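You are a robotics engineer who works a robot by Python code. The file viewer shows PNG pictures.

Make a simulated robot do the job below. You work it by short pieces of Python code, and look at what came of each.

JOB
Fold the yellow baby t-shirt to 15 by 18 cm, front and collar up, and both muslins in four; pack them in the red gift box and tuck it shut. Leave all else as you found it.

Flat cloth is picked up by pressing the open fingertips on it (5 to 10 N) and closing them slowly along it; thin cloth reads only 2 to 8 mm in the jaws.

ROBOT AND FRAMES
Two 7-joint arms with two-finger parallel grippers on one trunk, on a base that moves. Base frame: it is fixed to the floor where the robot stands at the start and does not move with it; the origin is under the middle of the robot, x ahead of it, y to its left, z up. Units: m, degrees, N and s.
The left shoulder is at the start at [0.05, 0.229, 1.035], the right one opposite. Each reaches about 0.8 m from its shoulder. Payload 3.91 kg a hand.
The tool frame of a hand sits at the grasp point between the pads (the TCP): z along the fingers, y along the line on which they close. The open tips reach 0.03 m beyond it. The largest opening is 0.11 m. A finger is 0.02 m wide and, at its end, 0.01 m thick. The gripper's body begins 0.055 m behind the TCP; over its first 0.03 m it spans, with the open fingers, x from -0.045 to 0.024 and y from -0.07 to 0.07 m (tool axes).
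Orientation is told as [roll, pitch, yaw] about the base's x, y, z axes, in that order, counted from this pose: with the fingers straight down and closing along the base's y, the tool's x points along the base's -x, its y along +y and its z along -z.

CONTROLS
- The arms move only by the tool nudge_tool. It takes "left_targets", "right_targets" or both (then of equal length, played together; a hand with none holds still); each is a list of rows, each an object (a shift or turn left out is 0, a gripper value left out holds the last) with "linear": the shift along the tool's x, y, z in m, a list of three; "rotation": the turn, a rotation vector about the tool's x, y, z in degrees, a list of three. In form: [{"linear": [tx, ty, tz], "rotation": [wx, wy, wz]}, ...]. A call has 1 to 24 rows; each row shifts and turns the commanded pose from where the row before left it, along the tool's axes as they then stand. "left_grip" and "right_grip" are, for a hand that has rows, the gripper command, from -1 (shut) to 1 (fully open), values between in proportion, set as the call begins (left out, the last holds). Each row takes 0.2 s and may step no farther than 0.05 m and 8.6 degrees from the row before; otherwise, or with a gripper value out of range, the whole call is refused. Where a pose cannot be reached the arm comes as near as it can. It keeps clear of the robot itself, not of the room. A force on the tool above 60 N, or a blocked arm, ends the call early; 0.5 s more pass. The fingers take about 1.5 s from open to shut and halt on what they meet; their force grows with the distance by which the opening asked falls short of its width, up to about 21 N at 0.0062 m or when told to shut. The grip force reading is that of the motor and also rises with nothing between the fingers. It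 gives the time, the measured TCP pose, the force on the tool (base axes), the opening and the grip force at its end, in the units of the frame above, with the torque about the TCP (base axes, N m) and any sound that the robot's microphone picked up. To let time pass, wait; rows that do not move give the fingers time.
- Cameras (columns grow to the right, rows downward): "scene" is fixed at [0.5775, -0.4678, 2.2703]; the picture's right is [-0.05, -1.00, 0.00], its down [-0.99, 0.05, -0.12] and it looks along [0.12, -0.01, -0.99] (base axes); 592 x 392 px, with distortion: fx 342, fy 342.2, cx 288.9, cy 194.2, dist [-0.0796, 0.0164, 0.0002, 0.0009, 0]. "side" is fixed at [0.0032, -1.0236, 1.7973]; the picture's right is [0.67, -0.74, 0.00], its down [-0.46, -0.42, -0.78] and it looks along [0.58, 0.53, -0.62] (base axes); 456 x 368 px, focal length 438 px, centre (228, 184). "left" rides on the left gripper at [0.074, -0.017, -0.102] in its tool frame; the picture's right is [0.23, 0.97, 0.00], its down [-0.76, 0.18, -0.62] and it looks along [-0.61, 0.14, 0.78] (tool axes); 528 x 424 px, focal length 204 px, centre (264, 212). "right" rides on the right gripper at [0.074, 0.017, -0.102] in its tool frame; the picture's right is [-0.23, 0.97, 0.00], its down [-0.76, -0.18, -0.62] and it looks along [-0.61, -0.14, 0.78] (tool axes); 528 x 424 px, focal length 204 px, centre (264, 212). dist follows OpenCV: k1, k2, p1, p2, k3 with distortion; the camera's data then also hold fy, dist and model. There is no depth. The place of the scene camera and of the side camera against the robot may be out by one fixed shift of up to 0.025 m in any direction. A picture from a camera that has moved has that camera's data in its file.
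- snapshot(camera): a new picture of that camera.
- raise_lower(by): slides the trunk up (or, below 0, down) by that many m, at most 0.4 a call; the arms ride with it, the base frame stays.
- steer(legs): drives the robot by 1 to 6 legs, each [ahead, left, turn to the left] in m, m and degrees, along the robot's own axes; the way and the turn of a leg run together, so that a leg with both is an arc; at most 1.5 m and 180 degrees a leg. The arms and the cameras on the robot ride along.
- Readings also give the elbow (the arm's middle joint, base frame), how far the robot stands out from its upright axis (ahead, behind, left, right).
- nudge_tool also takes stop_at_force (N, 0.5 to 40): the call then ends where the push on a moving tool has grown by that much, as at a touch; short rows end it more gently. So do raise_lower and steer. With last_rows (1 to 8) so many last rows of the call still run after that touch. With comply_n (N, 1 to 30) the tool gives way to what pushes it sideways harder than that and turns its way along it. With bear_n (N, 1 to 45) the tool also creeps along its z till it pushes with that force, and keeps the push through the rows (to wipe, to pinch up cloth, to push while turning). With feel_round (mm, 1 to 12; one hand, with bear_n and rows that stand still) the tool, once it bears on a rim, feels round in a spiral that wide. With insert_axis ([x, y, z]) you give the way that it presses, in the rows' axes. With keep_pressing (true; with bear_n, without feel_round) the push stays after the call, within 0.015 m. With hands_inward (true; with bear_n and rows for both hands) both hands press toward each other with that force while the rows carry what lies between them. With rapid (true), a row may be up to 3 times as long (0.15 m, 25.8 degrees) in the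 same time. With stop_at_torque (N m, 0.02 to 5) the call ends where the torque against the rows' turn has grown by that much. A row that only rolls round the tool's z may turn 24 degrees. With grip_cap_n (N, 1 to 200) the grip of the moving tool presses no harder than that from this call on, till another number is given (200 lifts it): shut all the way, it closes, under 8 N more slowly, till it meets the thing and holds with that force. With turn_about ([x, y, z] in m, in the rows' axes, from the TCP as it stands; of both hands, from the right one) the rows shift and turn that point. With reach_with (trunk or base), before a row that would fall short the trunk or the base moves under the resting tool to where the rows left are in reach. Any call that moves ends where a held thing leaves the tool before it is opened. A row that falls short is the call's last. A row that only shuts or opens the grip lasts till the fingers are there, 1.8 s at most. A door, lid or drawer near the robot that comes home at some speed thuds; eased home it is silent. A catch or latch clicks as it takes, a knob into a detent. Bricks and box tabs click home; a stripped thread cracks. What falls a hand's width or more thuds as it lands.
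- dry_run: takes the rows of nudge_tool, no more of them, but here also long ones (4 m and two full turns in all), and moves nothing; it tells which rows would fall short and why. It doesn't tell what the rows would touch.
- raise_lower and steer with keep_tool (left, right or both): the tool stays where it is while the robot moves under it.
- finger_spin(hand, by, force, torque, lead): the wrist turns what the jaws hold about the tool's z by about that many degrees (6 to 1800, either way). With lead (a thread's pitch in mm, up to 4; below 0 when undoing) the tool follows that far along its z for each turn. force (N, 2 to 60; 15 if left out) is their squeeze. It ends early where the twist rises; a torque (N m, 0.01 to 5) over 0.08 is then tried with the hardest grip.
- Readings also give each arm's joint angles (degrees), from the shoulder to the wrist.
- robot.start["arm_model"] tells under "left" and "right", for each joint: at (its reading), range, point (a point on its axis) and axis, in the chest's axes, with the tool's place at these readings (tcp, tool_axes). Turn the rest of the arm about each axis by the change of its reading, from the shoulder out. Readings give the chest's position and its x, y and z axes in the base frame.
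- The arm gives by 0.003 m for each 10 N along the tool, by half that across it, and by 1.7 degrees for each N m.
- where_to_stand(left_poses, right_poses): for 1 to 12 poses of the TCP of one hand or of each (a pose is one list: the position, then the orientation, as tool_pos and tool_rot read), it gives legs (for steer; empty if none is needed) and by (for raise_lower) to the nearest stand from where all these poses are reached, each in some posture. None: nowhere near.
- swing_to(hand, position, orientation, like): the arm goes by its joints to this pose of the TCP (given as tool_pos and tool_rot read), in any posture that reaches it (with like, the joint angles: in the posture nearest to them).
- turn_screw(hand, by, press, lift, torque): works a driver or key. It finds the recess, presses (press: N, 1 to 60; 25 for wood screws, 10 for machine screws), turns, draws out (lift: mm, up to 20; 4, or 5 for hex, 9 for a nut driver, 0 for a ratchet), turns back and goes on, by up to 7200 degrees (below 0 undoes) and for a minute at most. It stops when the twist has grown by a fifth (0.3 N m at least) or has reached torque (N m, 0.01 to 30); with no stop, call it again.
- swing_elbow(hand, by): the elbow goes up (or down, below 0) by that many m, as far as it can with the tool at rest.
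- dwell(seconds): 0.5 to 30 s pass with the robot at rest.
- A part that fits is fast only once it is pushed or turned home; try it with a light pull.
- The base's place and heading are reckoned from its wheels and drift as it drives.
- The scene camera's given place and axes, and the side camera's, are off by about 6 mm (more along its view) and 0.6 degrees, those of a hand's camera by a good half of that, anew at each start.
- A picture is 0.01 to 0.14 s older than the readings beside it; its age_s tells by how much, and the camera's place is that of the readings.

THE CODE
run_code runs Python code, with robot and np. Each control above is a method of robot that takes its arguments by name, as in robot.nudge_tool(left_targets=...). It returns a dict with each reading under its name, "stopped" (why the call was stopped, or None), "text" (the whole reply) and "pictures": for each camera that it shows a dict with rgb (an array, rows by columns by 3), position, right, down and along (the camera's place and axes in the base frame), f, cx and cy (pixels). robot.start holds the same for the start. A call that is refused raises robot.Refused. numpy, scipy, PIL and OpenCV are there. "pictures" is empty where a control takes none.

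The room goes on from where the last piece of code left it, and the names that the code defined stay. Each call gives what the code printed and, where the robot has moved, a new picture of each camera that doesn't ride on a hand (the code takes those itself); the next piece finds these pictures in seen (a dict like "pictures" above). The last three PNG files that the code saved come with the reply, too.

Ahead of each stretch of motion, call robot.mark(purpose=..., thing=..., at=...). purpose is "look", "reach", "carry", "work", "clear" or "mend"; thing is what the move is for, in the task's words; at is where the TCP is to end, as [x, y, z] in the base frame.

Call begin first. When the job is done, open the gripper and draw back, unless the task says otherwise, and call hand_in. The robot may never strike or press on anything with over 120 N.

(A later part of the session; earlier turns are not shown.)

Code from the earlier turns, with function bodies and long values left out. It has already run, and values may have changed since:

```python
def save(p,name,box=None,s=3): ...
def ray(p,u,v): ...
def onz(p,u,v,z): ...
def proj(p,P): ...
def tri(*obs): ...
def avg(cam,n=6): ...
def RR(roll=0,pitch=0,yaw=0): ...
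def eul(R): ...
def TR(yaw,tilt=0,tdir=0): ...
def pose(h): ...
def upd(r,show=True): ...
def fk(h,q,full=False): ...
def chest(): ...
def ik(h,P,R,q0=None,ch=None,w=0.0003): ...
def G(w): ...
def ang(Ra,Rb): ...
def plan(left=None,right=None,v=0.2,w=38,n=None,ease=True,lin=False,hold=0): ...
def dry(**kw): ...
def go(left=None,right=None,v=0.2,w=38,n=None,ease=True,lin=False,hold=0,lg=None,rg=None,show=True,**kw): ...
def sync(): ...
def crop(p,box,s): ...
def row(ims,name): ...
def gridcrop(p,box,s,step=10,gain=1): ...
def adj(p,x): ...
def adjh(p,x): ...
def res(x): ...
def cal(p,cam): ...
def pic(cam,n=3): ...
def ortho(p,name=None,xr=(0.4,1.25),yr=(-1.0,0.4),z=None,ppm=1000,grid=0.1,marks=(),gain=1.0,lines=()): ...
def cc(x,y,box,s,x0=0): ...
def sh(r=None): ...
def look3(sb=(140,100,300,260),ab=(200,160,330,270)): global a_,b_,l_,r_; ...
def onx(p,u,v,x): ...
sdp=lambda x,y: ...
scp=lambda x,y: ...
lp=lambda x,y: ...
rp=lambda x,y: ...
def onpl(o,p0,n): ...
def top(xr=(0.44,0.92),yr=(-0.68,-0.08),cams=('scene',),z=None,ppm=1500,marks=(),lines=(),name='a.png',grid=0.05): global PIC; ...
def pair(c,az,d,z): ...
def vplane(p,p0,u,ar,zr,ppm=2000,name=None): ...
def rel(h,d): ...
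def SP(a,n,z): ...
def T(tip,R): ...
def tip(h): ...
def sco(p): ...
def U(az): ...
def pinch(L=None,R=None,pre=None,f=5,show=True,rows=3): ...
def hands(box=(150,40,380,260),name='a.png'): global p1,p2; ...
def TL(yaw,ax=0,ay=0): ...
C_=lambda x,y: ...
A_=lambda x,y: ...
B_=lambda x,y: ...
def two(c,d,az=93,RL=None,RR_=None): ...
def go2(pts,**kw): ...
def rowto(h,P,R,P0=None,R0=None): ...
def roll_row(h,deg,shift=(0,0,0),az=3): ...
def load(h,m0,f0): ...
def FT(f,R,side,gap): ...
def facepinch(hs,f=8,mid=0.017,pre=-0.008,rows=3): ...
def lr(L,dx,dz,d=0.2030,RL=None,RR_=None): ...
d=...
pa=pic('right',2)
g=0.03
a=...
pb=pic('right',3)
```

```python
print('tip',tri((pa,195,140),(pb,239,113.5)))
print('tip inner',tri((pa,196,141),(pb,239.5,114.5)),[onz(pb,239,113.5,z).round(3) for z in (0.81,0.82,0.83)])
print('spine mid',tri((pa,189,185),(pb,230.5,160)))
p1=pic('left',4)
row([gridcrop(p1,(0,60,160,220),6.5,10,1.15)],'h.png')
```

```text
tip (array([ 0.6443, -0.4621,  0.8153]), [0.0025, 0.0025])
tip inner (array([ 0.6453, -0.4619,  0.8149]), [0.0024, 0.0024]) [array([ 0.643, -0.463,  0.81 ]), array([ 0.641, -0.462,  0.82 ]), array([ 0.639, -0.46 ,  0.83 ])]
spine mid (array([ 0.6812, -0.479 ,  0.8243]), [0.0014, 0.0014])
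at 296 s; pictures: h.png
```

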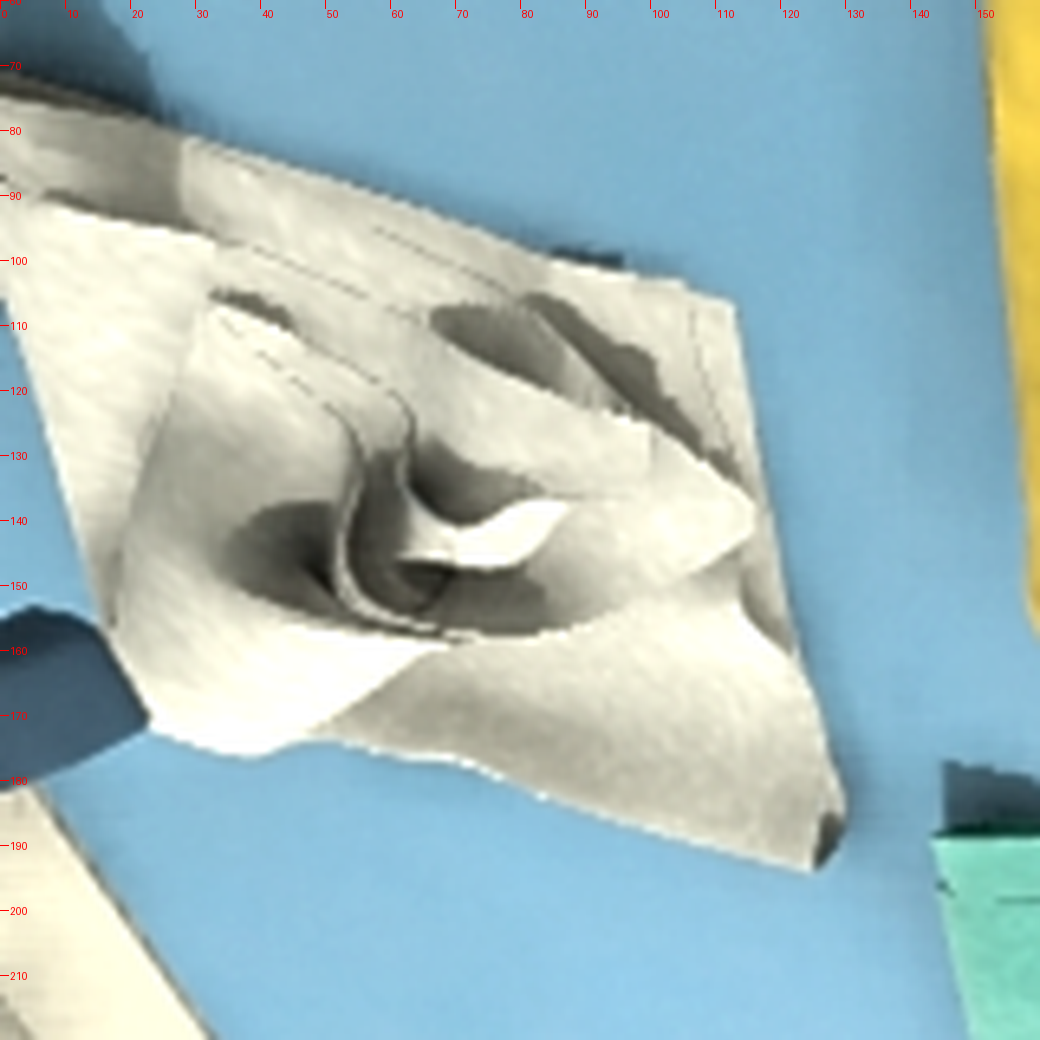

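```python
robot.mark(purpose='mend',thing='white muslin, turned-over corner',at=[0.658,-0.46,0.838])
Rf=TL(-12,0,-3)
r=go(right=[T((0.660,-0.458,0.84),Rf),T((0.659,-0.461,0.8075),Rf)],v=0.07,rg=0.031,show=False)
pa=pic('right',2)
r=go(right=[T((0.660,-0.454,0.8075),Rf)],n=2,hold=2,rg=0)
pb=pic('right',2)
row([gridcrop(pa,(190,90,350,250),5.8,10,1.1),gridcrop(pb,(190,90,350,250),5.8,10,1.1)],'h.png')
```

```text
t 298.6 stop None
  left [0.5741, -0.1626, 0.9601] [-5.0, -1.6, 2.9] F [0.1, 0.0, 0.2] gap 0.0443 gf 0.1 q [90, 44, -98, 132, 83, -79, 88] el [0.52 0.15 1.18]
  right [0.6608, -0.4558, 0.8392] [3.0, 0.6, -12.1] F [-0.4, 0.0, 2.4] gap 0.0022 gf 21.2 q [68, 49, -93, 111, -110, 74, -100] el [ 0.54 -0.73  1.1 ]
  !! ["right joints allow a turn about the tool's z of: [280.0, -70.0]"]
at 299 s; pictures: scene, side, h.png
```

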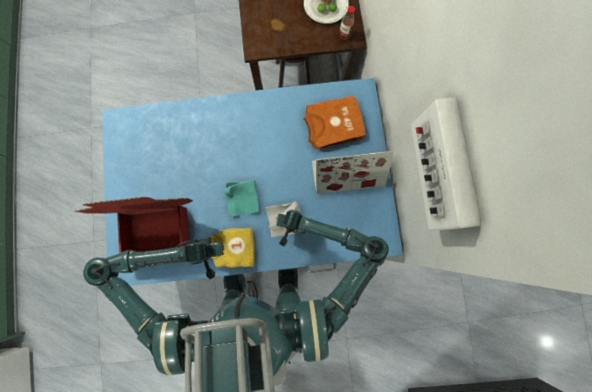

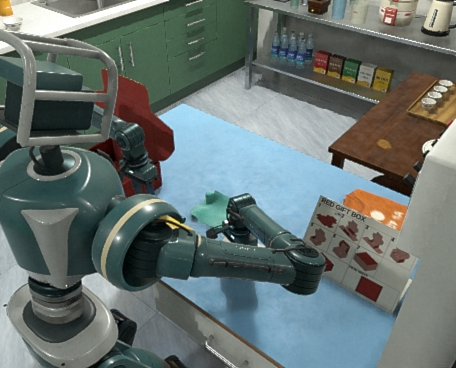

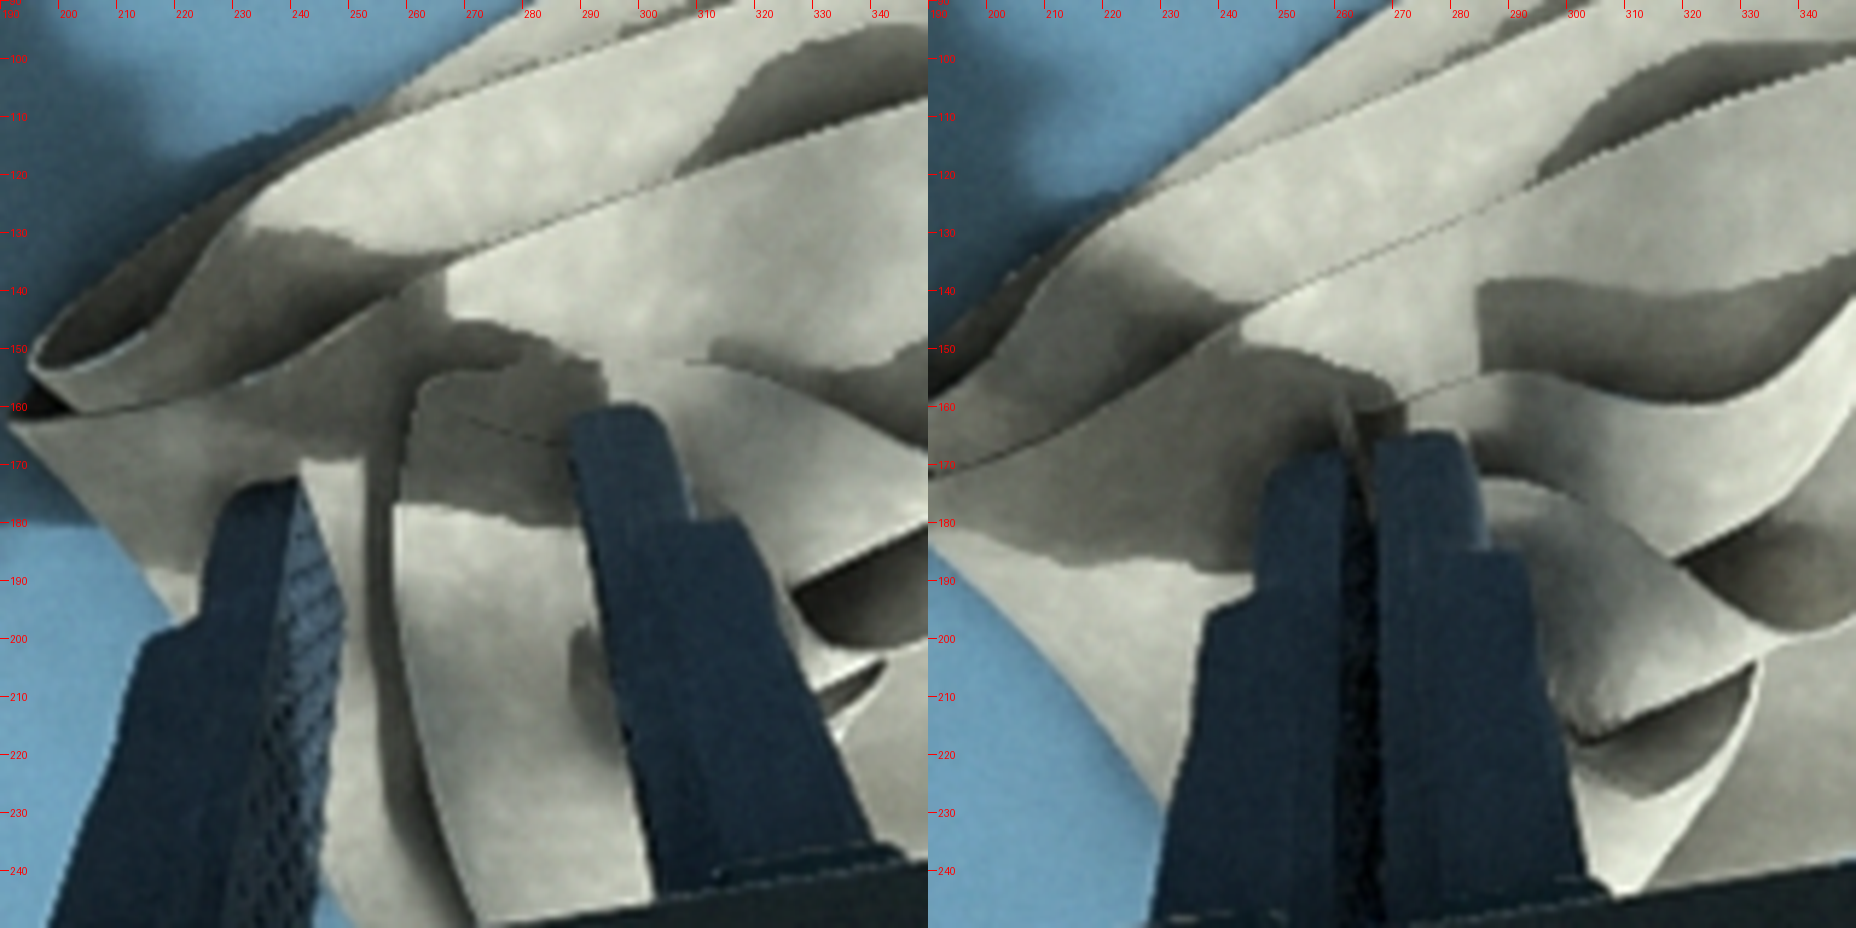

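```python
robot.mark(purpose='mend',thing='white muslin, turned-over corner',at=[0.74,-0.374,0.846])
a=dict(right=[T((0.664,-0.452,0.845),TL(-16,0,0)),T((0.690,-0.430,0.878),TL(-45,6,5)),T((0.722,-0.398,0.865),TL(-72,14,8)),T((0.732,-0.378,0.838),TL(-85,18,6))])
d=dry(**a)
if 'every row' in d['text']:
    r=go(**a,v=0.07,w=35);print(tip('right'))
    top((0.56,0.80),(-0.56,-0.30),('right','scene'),z=0.812,ppm=3200,name='t.png')
    row([gridcrop(PIC['right'],(120,60,340,260),4.5,10,1.1),gridcrop(pic('left',3),(0,60,180,220),5.5,10,1.1)],'h.png')
```

```text
dry 12 rows: every row is in reach
t 302.1 stop None
  left [0.5743, -0.1626, 0.96] [-5.0, -1.6, 2.8] F [0.1, 0.0, 0.4] gap 0.0443 gf 0.1 q [90, 44, -98, 132, 83, -79, 88] el [0.52 0.15 1.18]
  right [0.7404, -0.3742, 0.8643] [-18.5, -4.2, -84.0] F [-0.7, -0.1, 0.1] gap 0.0022 gf 21.0 q [72, 18, -87, 70, -94, 97, -41] el [ 0.61 -0.58  1.09]
  !! ["right joints allow a turn about the tool's z of: [210.0, -130.0]"]
[ 0.7311508  -0.37726721  0.83592669]
at 302 s; pictures: scene, side, t.png, h.png
```

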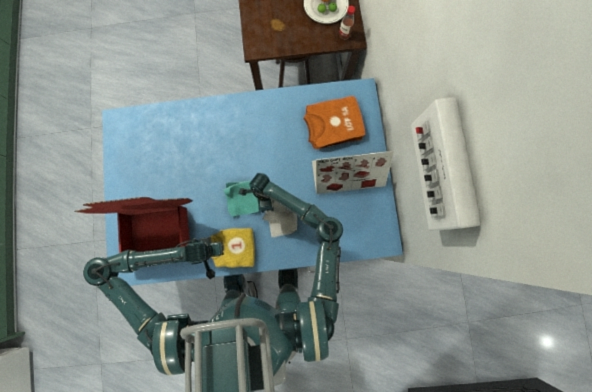

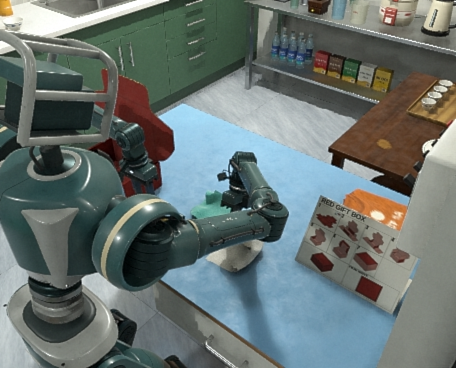

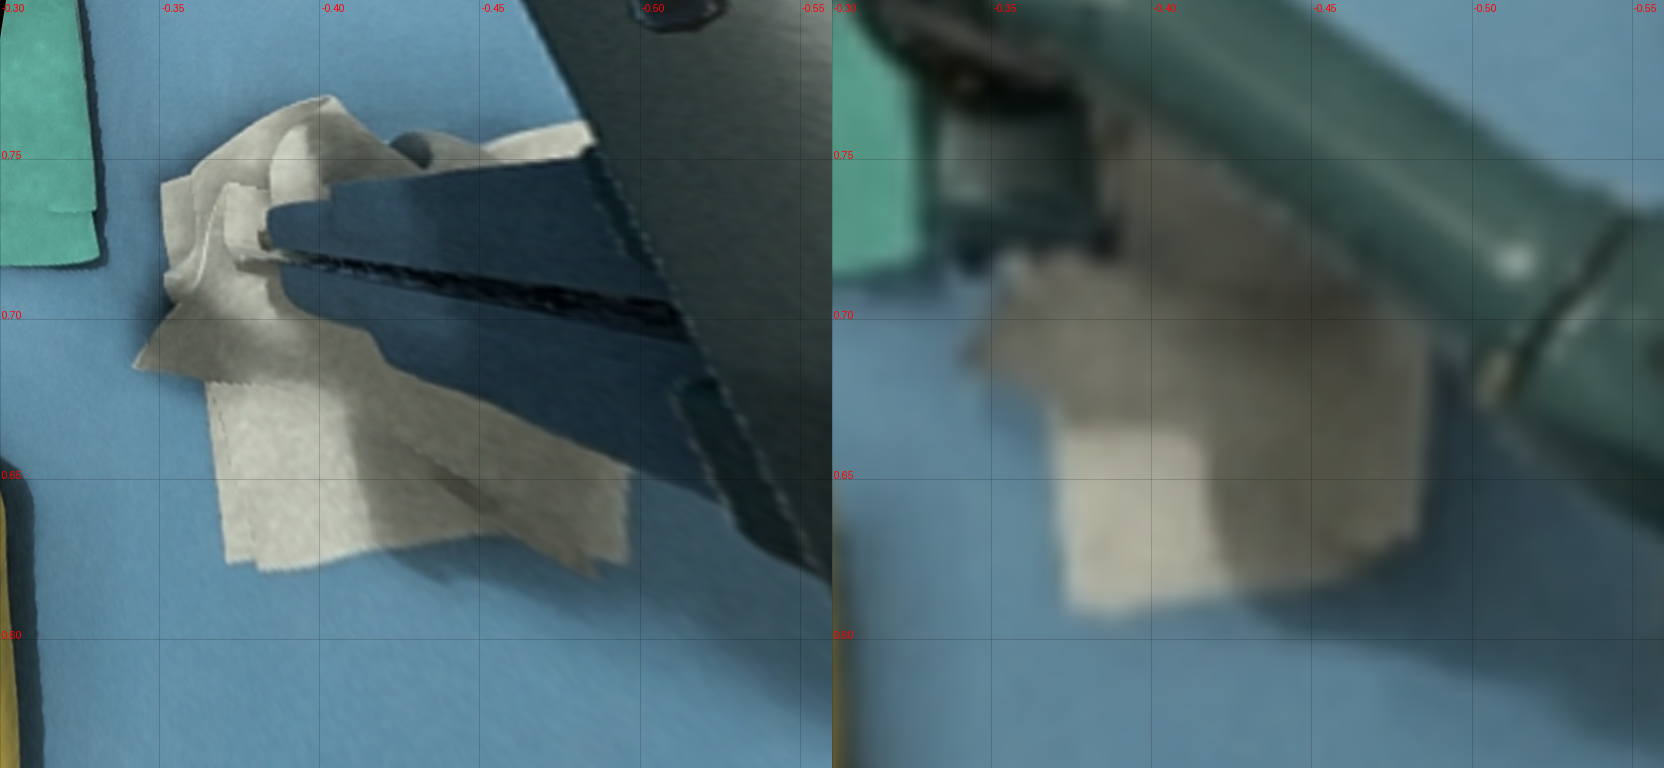

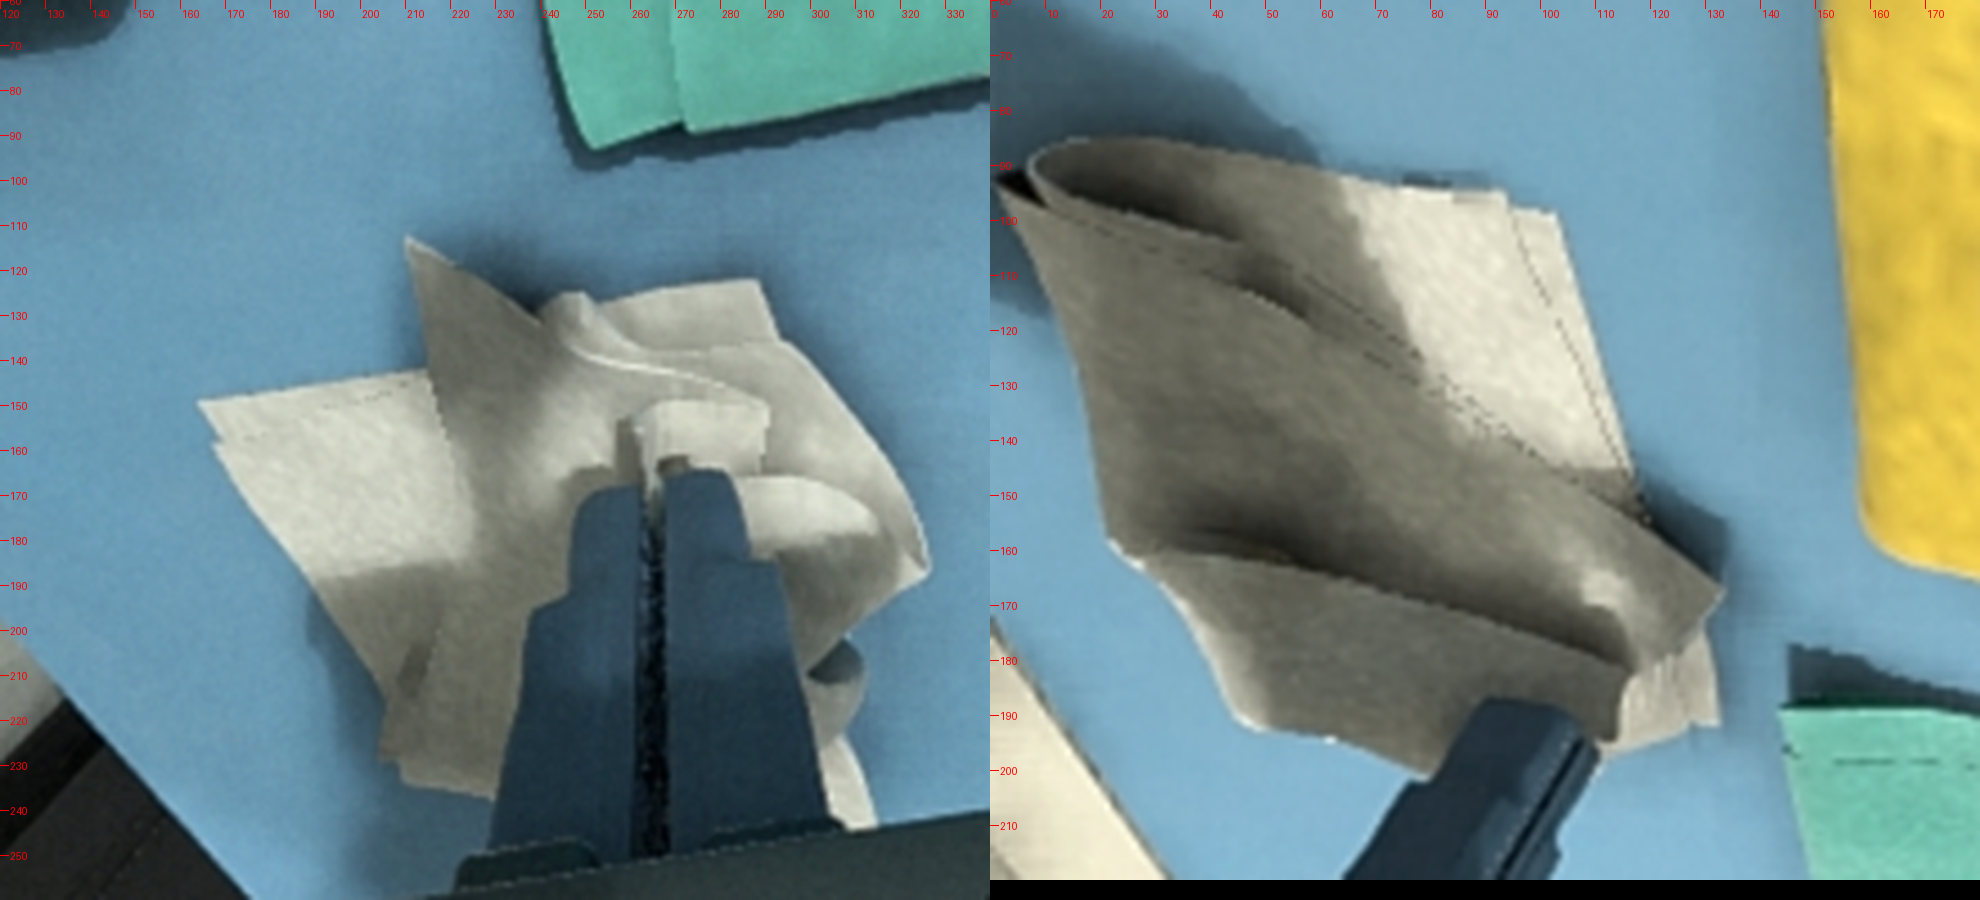

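```python
p1=pic('left',4);p2=pic('right',4);pc=pic('scene',5)
print('upper near corner',tri((p2,210,113),(p1,132.5,168)))
print('lower near corner',tri((p2,164,149),(p1,102.5,99)),onz(p2,164,149,0.802),onz(p1,102.5,99,0.802))
print('lower far corner',onz(p2,288,122,0.81),onz(p1,132,191.5,0.81),tri((p2,288,122),(p1,132,191.5)))
print('fold near',onz(p1,7,91,0.812))
row([gridcrop(p2,(190,100,340,230),7,10,1.2),gridcrop(pic('side',5),(200,220,280,285),10,10,1.25)],'h.png')
```

```text
upper near corner (array([ 0.6877, -0.34  ,  0.8159]), [0.0002, 0.0002])
lower near corner (array([ 0.6104, -0.3768,  0.799 ]), [0.0008, 0.0008]) [ 0.6131924  -0.37600649  0.802     ] [ 0.6089972  -0.37344803  0.802     ]
lower far corner [ 0.741848   -0.35101625  0.81      ] [ 0.73809671 -0.3503707   0.81      ] (array([ 0.741 , -0.3524,  0.8069]), [0.0001, 0.0001])
fold near [ 0.63122316 -0.48169067  0.812     ]
at 302 s; pictures: h.png
```

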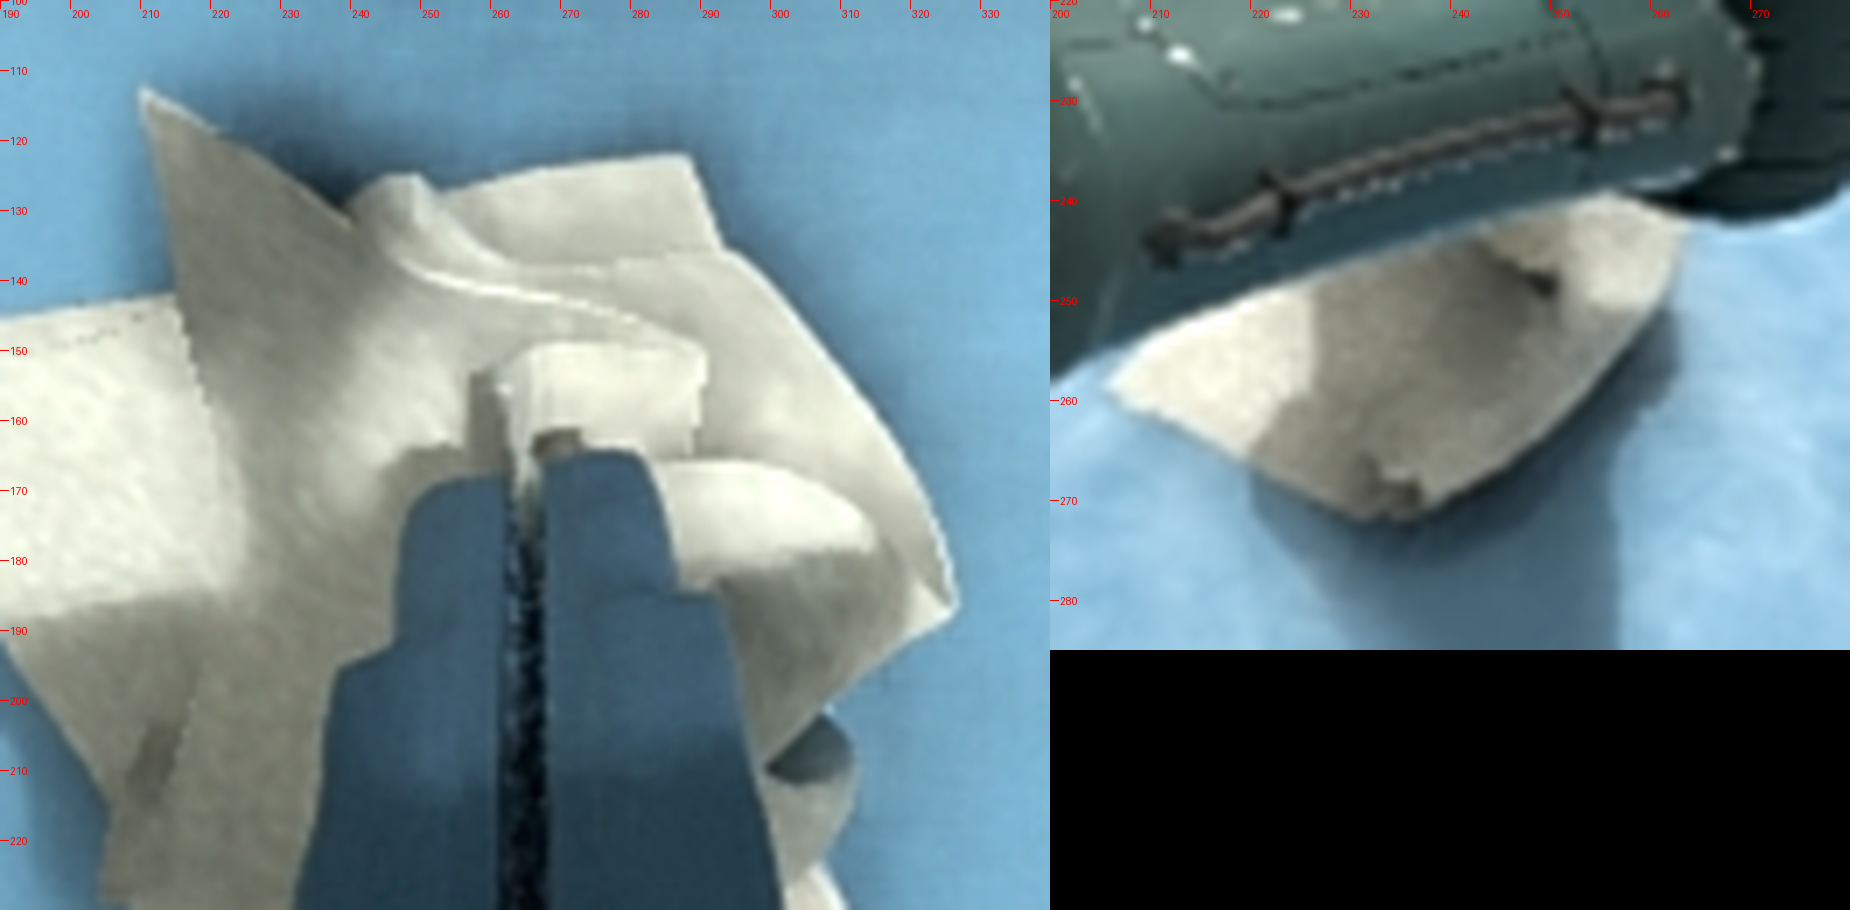

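```python
robot.mark(purpose='mend',thing='white muslin, second fold',at=[0.685,-0.397,0.862])
RLp=TL(5,-32,14)
a=dict(right=[T((0.716,-0.402,0.866),TL(-78,19,3)),T((0.692,-0.432,0.886),TL(-68,22,0)),T((0.678,-0.414,0.86),TL(-62,25,0)),T((0.672,-0.399,0.835),TL(-58,27,0))],
       left=[T((0.578,-0.19,0.92),TL(3,-8,7)),T((0.585,-0.24,0.905),TL(4,-16,10)),T((0.592,-0.29,0.885),TL(5,-25,12)),T((0.60,-0.335,0.865),RLp)])
d=dry(**a)
if 'every row' in d['text']:
    r=go(**a,v=0.09,w=30,lg=0.0);print(tip('right'))
    p1=pic('left',3);p2=pic('right',3)
    row([gridcrop(p2,(130,70,340,250),4.6,10,1.1),gridcrop(p1,(130,90,340,270),4.6,10,1.1)],'h.png')
    row([ortho(p,None,(0.56,0.80),(-0.56,-0.30),0.81,3200,0.05,()) for p in (p2,p1)],'t.png')
```

```text
dry 7 rows: every row is in reach
t 304.9 stop None
  left [0.5845, -0.3295, 0.8903] [-16.7, -29.9, 9.2] F [-0.8, -0.2, 1.4] gap 0.0 gf 12.6 q [76, 10, -108, 124, 32, -84, 124] el [ 0.59 -0.01  1.1 ]
  right [0.6855, -0.3989, 0.8624] [-23.2, 14.1, -60.7] F [-0.8, -0.5, 0.1] gap 0.0022 gf 21.6 q [68, 28, -84, 81, -86, 97, -66] el [ 0.59 -0.63  1.08]
  !! ["left joints allow a turn about the tool's z of: [160.0, -110.0]", "right joints allow a turn about the tool's z of: [240.0, -100.0]"]
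[ 0.67190626 -0.39882556  0.83565669]
at 305 s; pictures: scene, side, h.png, t.png
```

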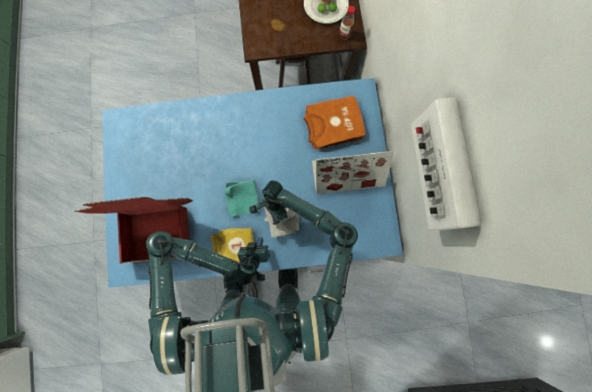

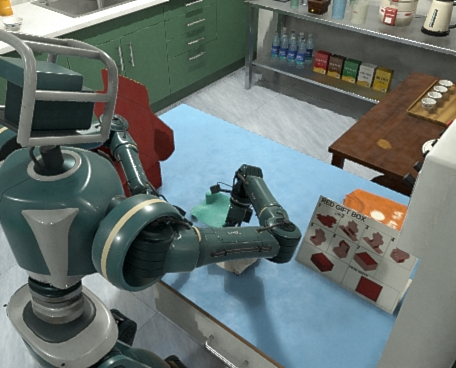

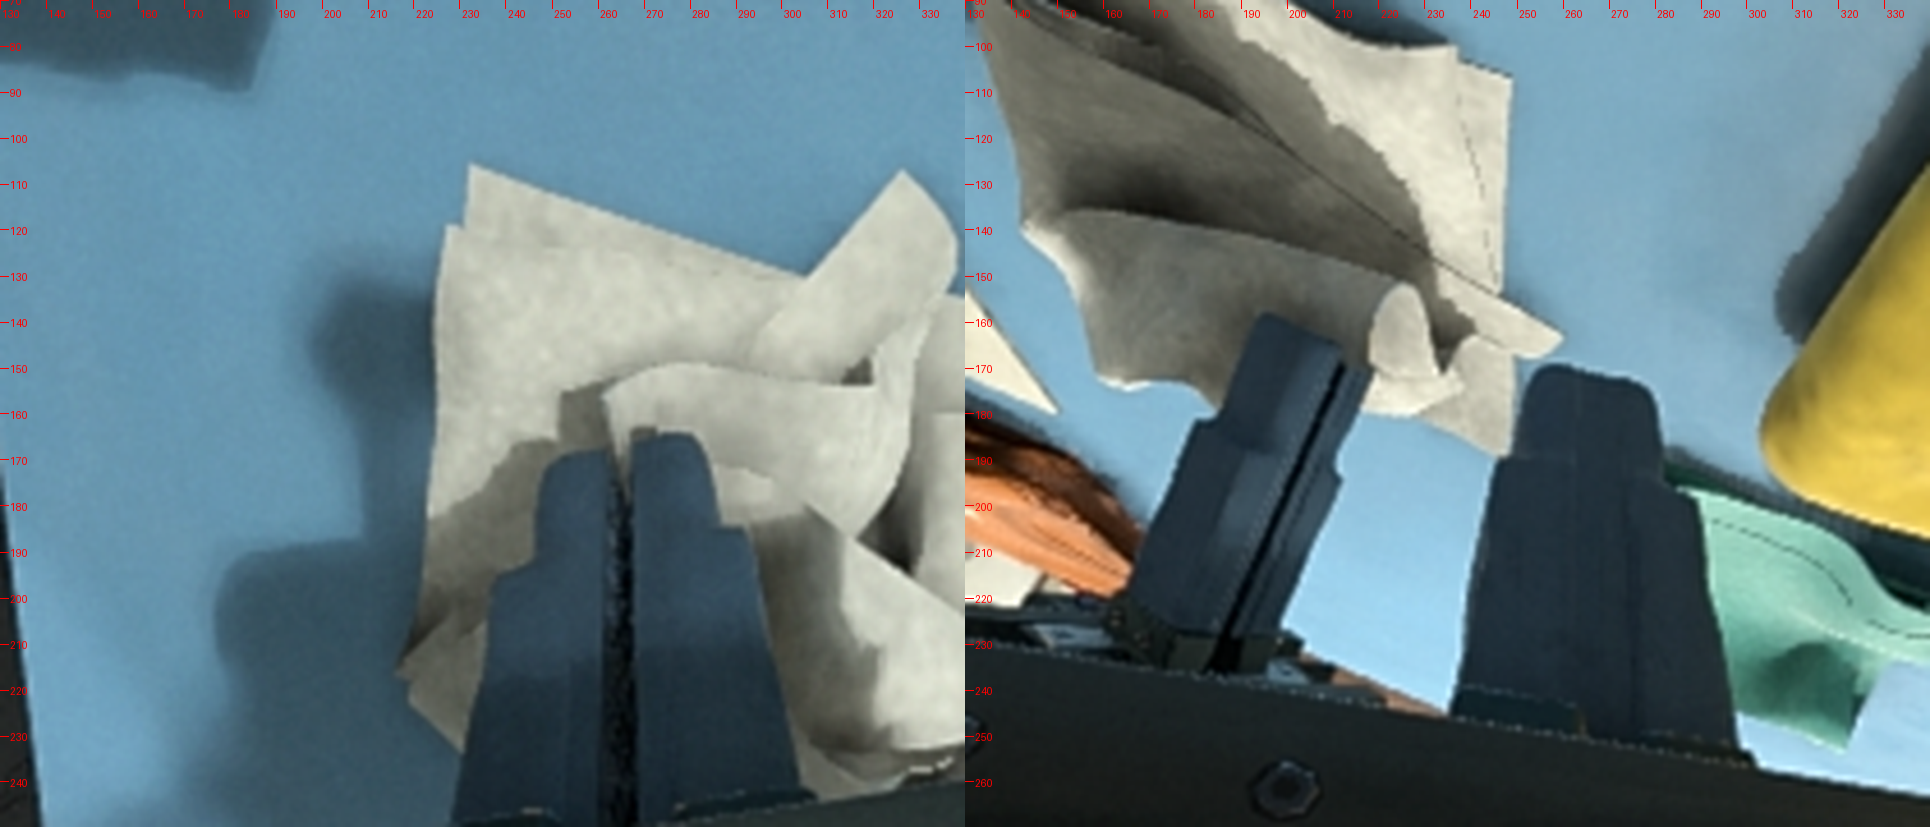

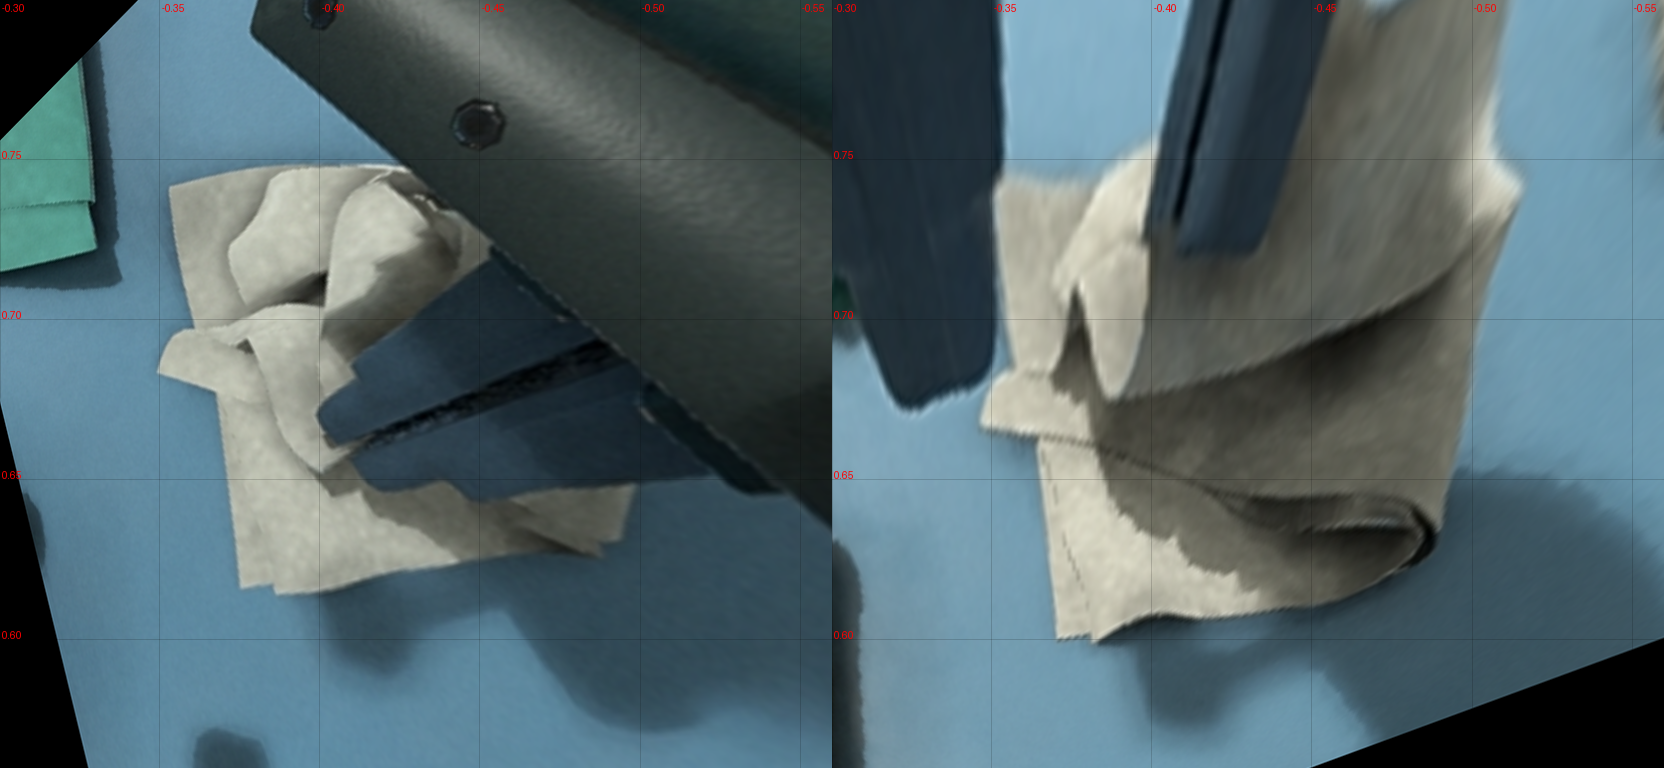

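```python
RLg=TL(8,-18,42)
a=dict(right=[T((0.70,-0.392,0.856),TL(-66,26,-4)),T((0.738,-0.385,0.868),TL(-75,25,-10))],
       left=[T((0.635,-0.312,0.872),TL(6,-26,28)),T((0.662,-0.300,0.876),RLg)])
d=dry(**a)
if 'every row' in d['text']:
    r=go(**a,v=0.07,w=30,lg=0.03);print(tip('right'))
    p1=pic('left',3);p2=pic('right',3)
    row([gridcrop(p2,(150,70,360,250),4.6,10,1.1),gridcrop(p1,(170,90,340,250),5.4,10,1.1)],'h.png')
```

```text
dry 6 rows: every row is in reach
t 307.0 stop None
  left [0.6552, -0.2792, 0.8972] [-43.4, -8.1, 11.3] F [0.6, 0.5, 2.1] gap 0.0299 gf 0.1 q [78, 38, -107, 116, 58, -30, 97] el [0.54 0.12 1.13]
  right [0.7515, -0.3905, 0.895] [-22.1, 14.9, -78.2] F [-0.5, -0.5, -0.4] gap 0.0022 gf 21.3 q [71, 24, -80, 67, -83, 97, -60] el [ 0.6  -0.62  1.09]
  !! ["left joints allow a turn about the tool's z of: [360.0, -130.0]", "right joints allow a turn about the tool's z of: [230.0, -110.0]"]
[ 0.73899021 -0.3858119   0.86813875]
at 307 s; pictures: scene, side, h.png
```

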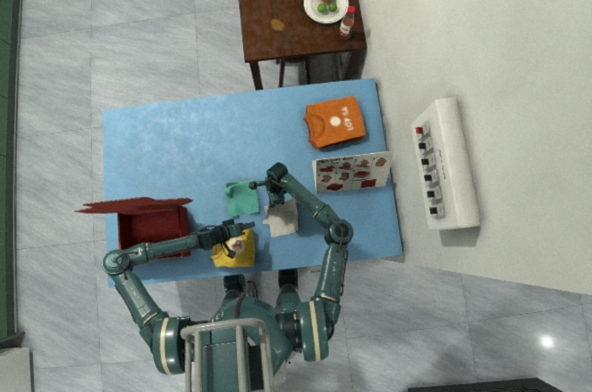

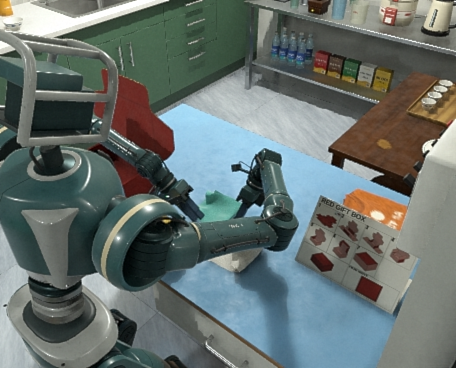

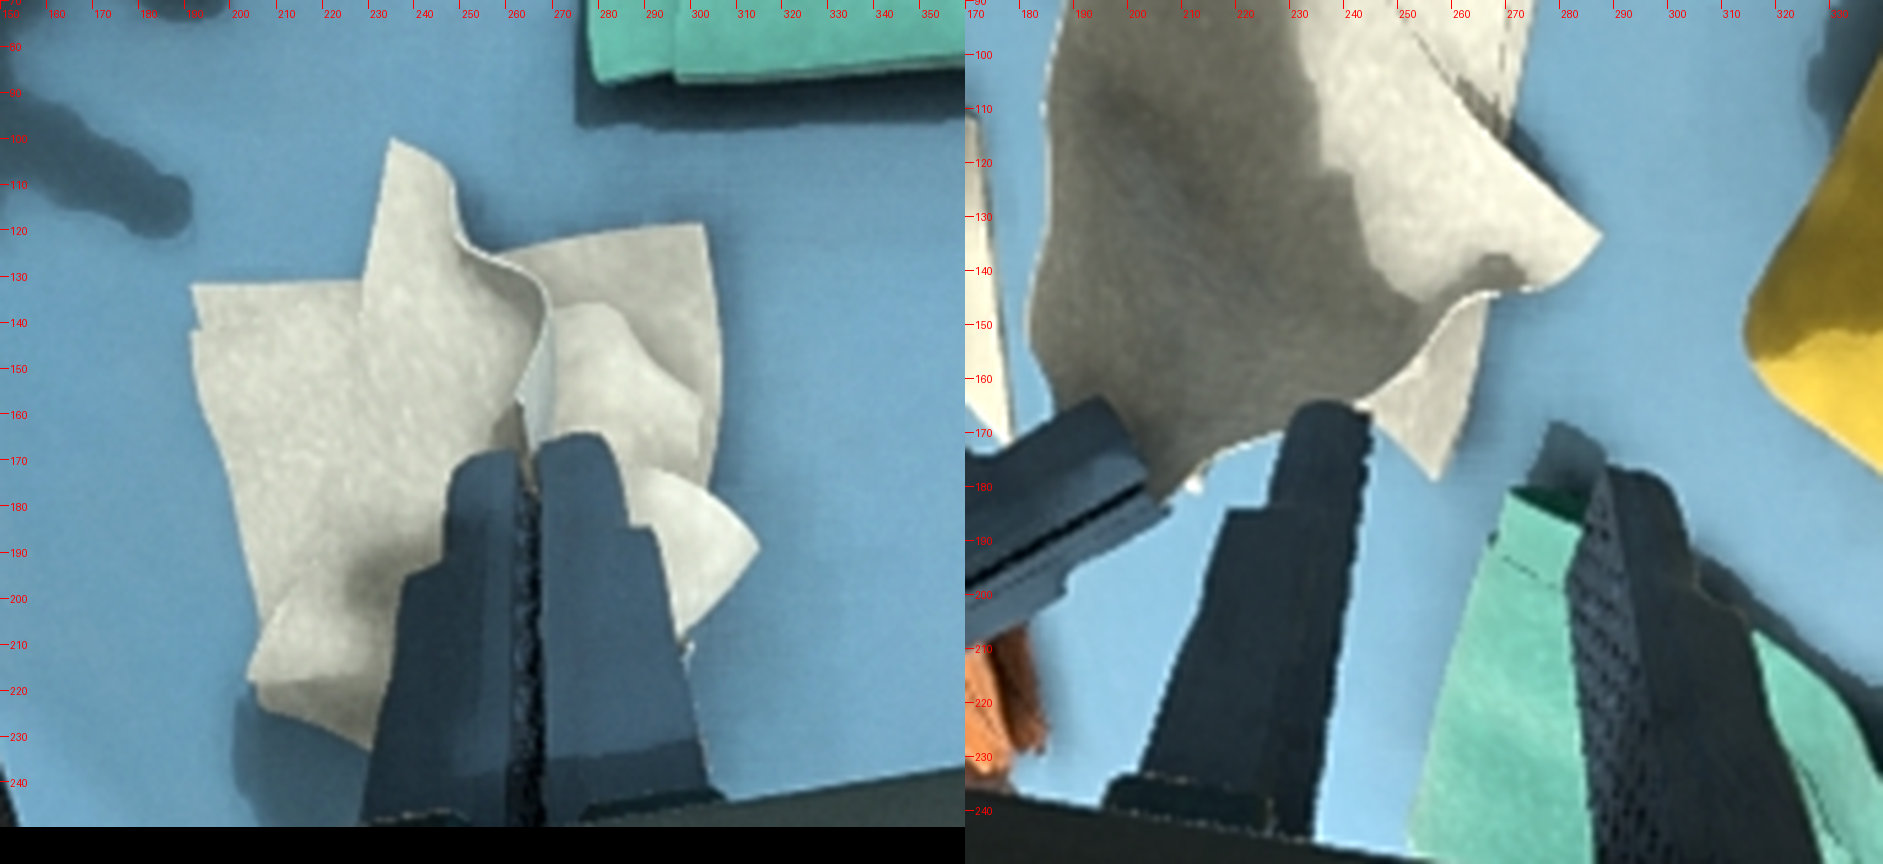

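```python
c1=tri((p2,235,100),(p1,288,133.5));print('corner',c1)
print('bend',tri((p2,249,112),(p1,279,142)),tri((p2,268,135),(p1,250,159)))
print('lower near',tri((p2,191.5,131.5),(p1,276.5,78)) if False else onz(p2,191.5,131.5,0.802),'far',tri((p2,302.5,119),(p1,257.5,179)))
for z in (0.82,0.84,0.86): print(z,onz(p2,315,189,z).round(3),onz(p2,283,137,z).round(3))
ps=pic('side',5);pc=pic('scene',5)
row([gridcrop(p1,(150,30,310,200),5.5,10,1.25),gridcrop(pc,(258,190,308,245),17,10,1.2)],'h.png')
row([gridcrop(ps,(200,195,290,285),10,10,1.25),gridcrop(p2,(240,110,340,240),7,10,1.0)],'t.png')
```

```text
corner (array([ 0.6707, -0.3411,  0.7981]), [0.0019, 0.0019])
bend (array([ 0.6864, -0.3496,  0.797 ]), [0.003, 0.003]) (array([ 0.7167, -0.3657,  0.8177]), [0.0022, 0.0022])
lower near [ 0.61344701 -0.37798582  0.802     ] far (array([ 0.7431, -0.3514,  0.8083]), [0.0014, 0.0014])
0.82 [ 0.766 -0.408  0.82 ] [ 0.731 -0.367  0.82 ]
0.84 [ 0.769 -0.4    0.84 ] [ 0.737 -0.364  0.84 ]
0.86 [ 0.771 -0.392  0.86 ] [ 0.744 -0.36   0.86 ]
at 307 s; pictures: h.png, t.png
```

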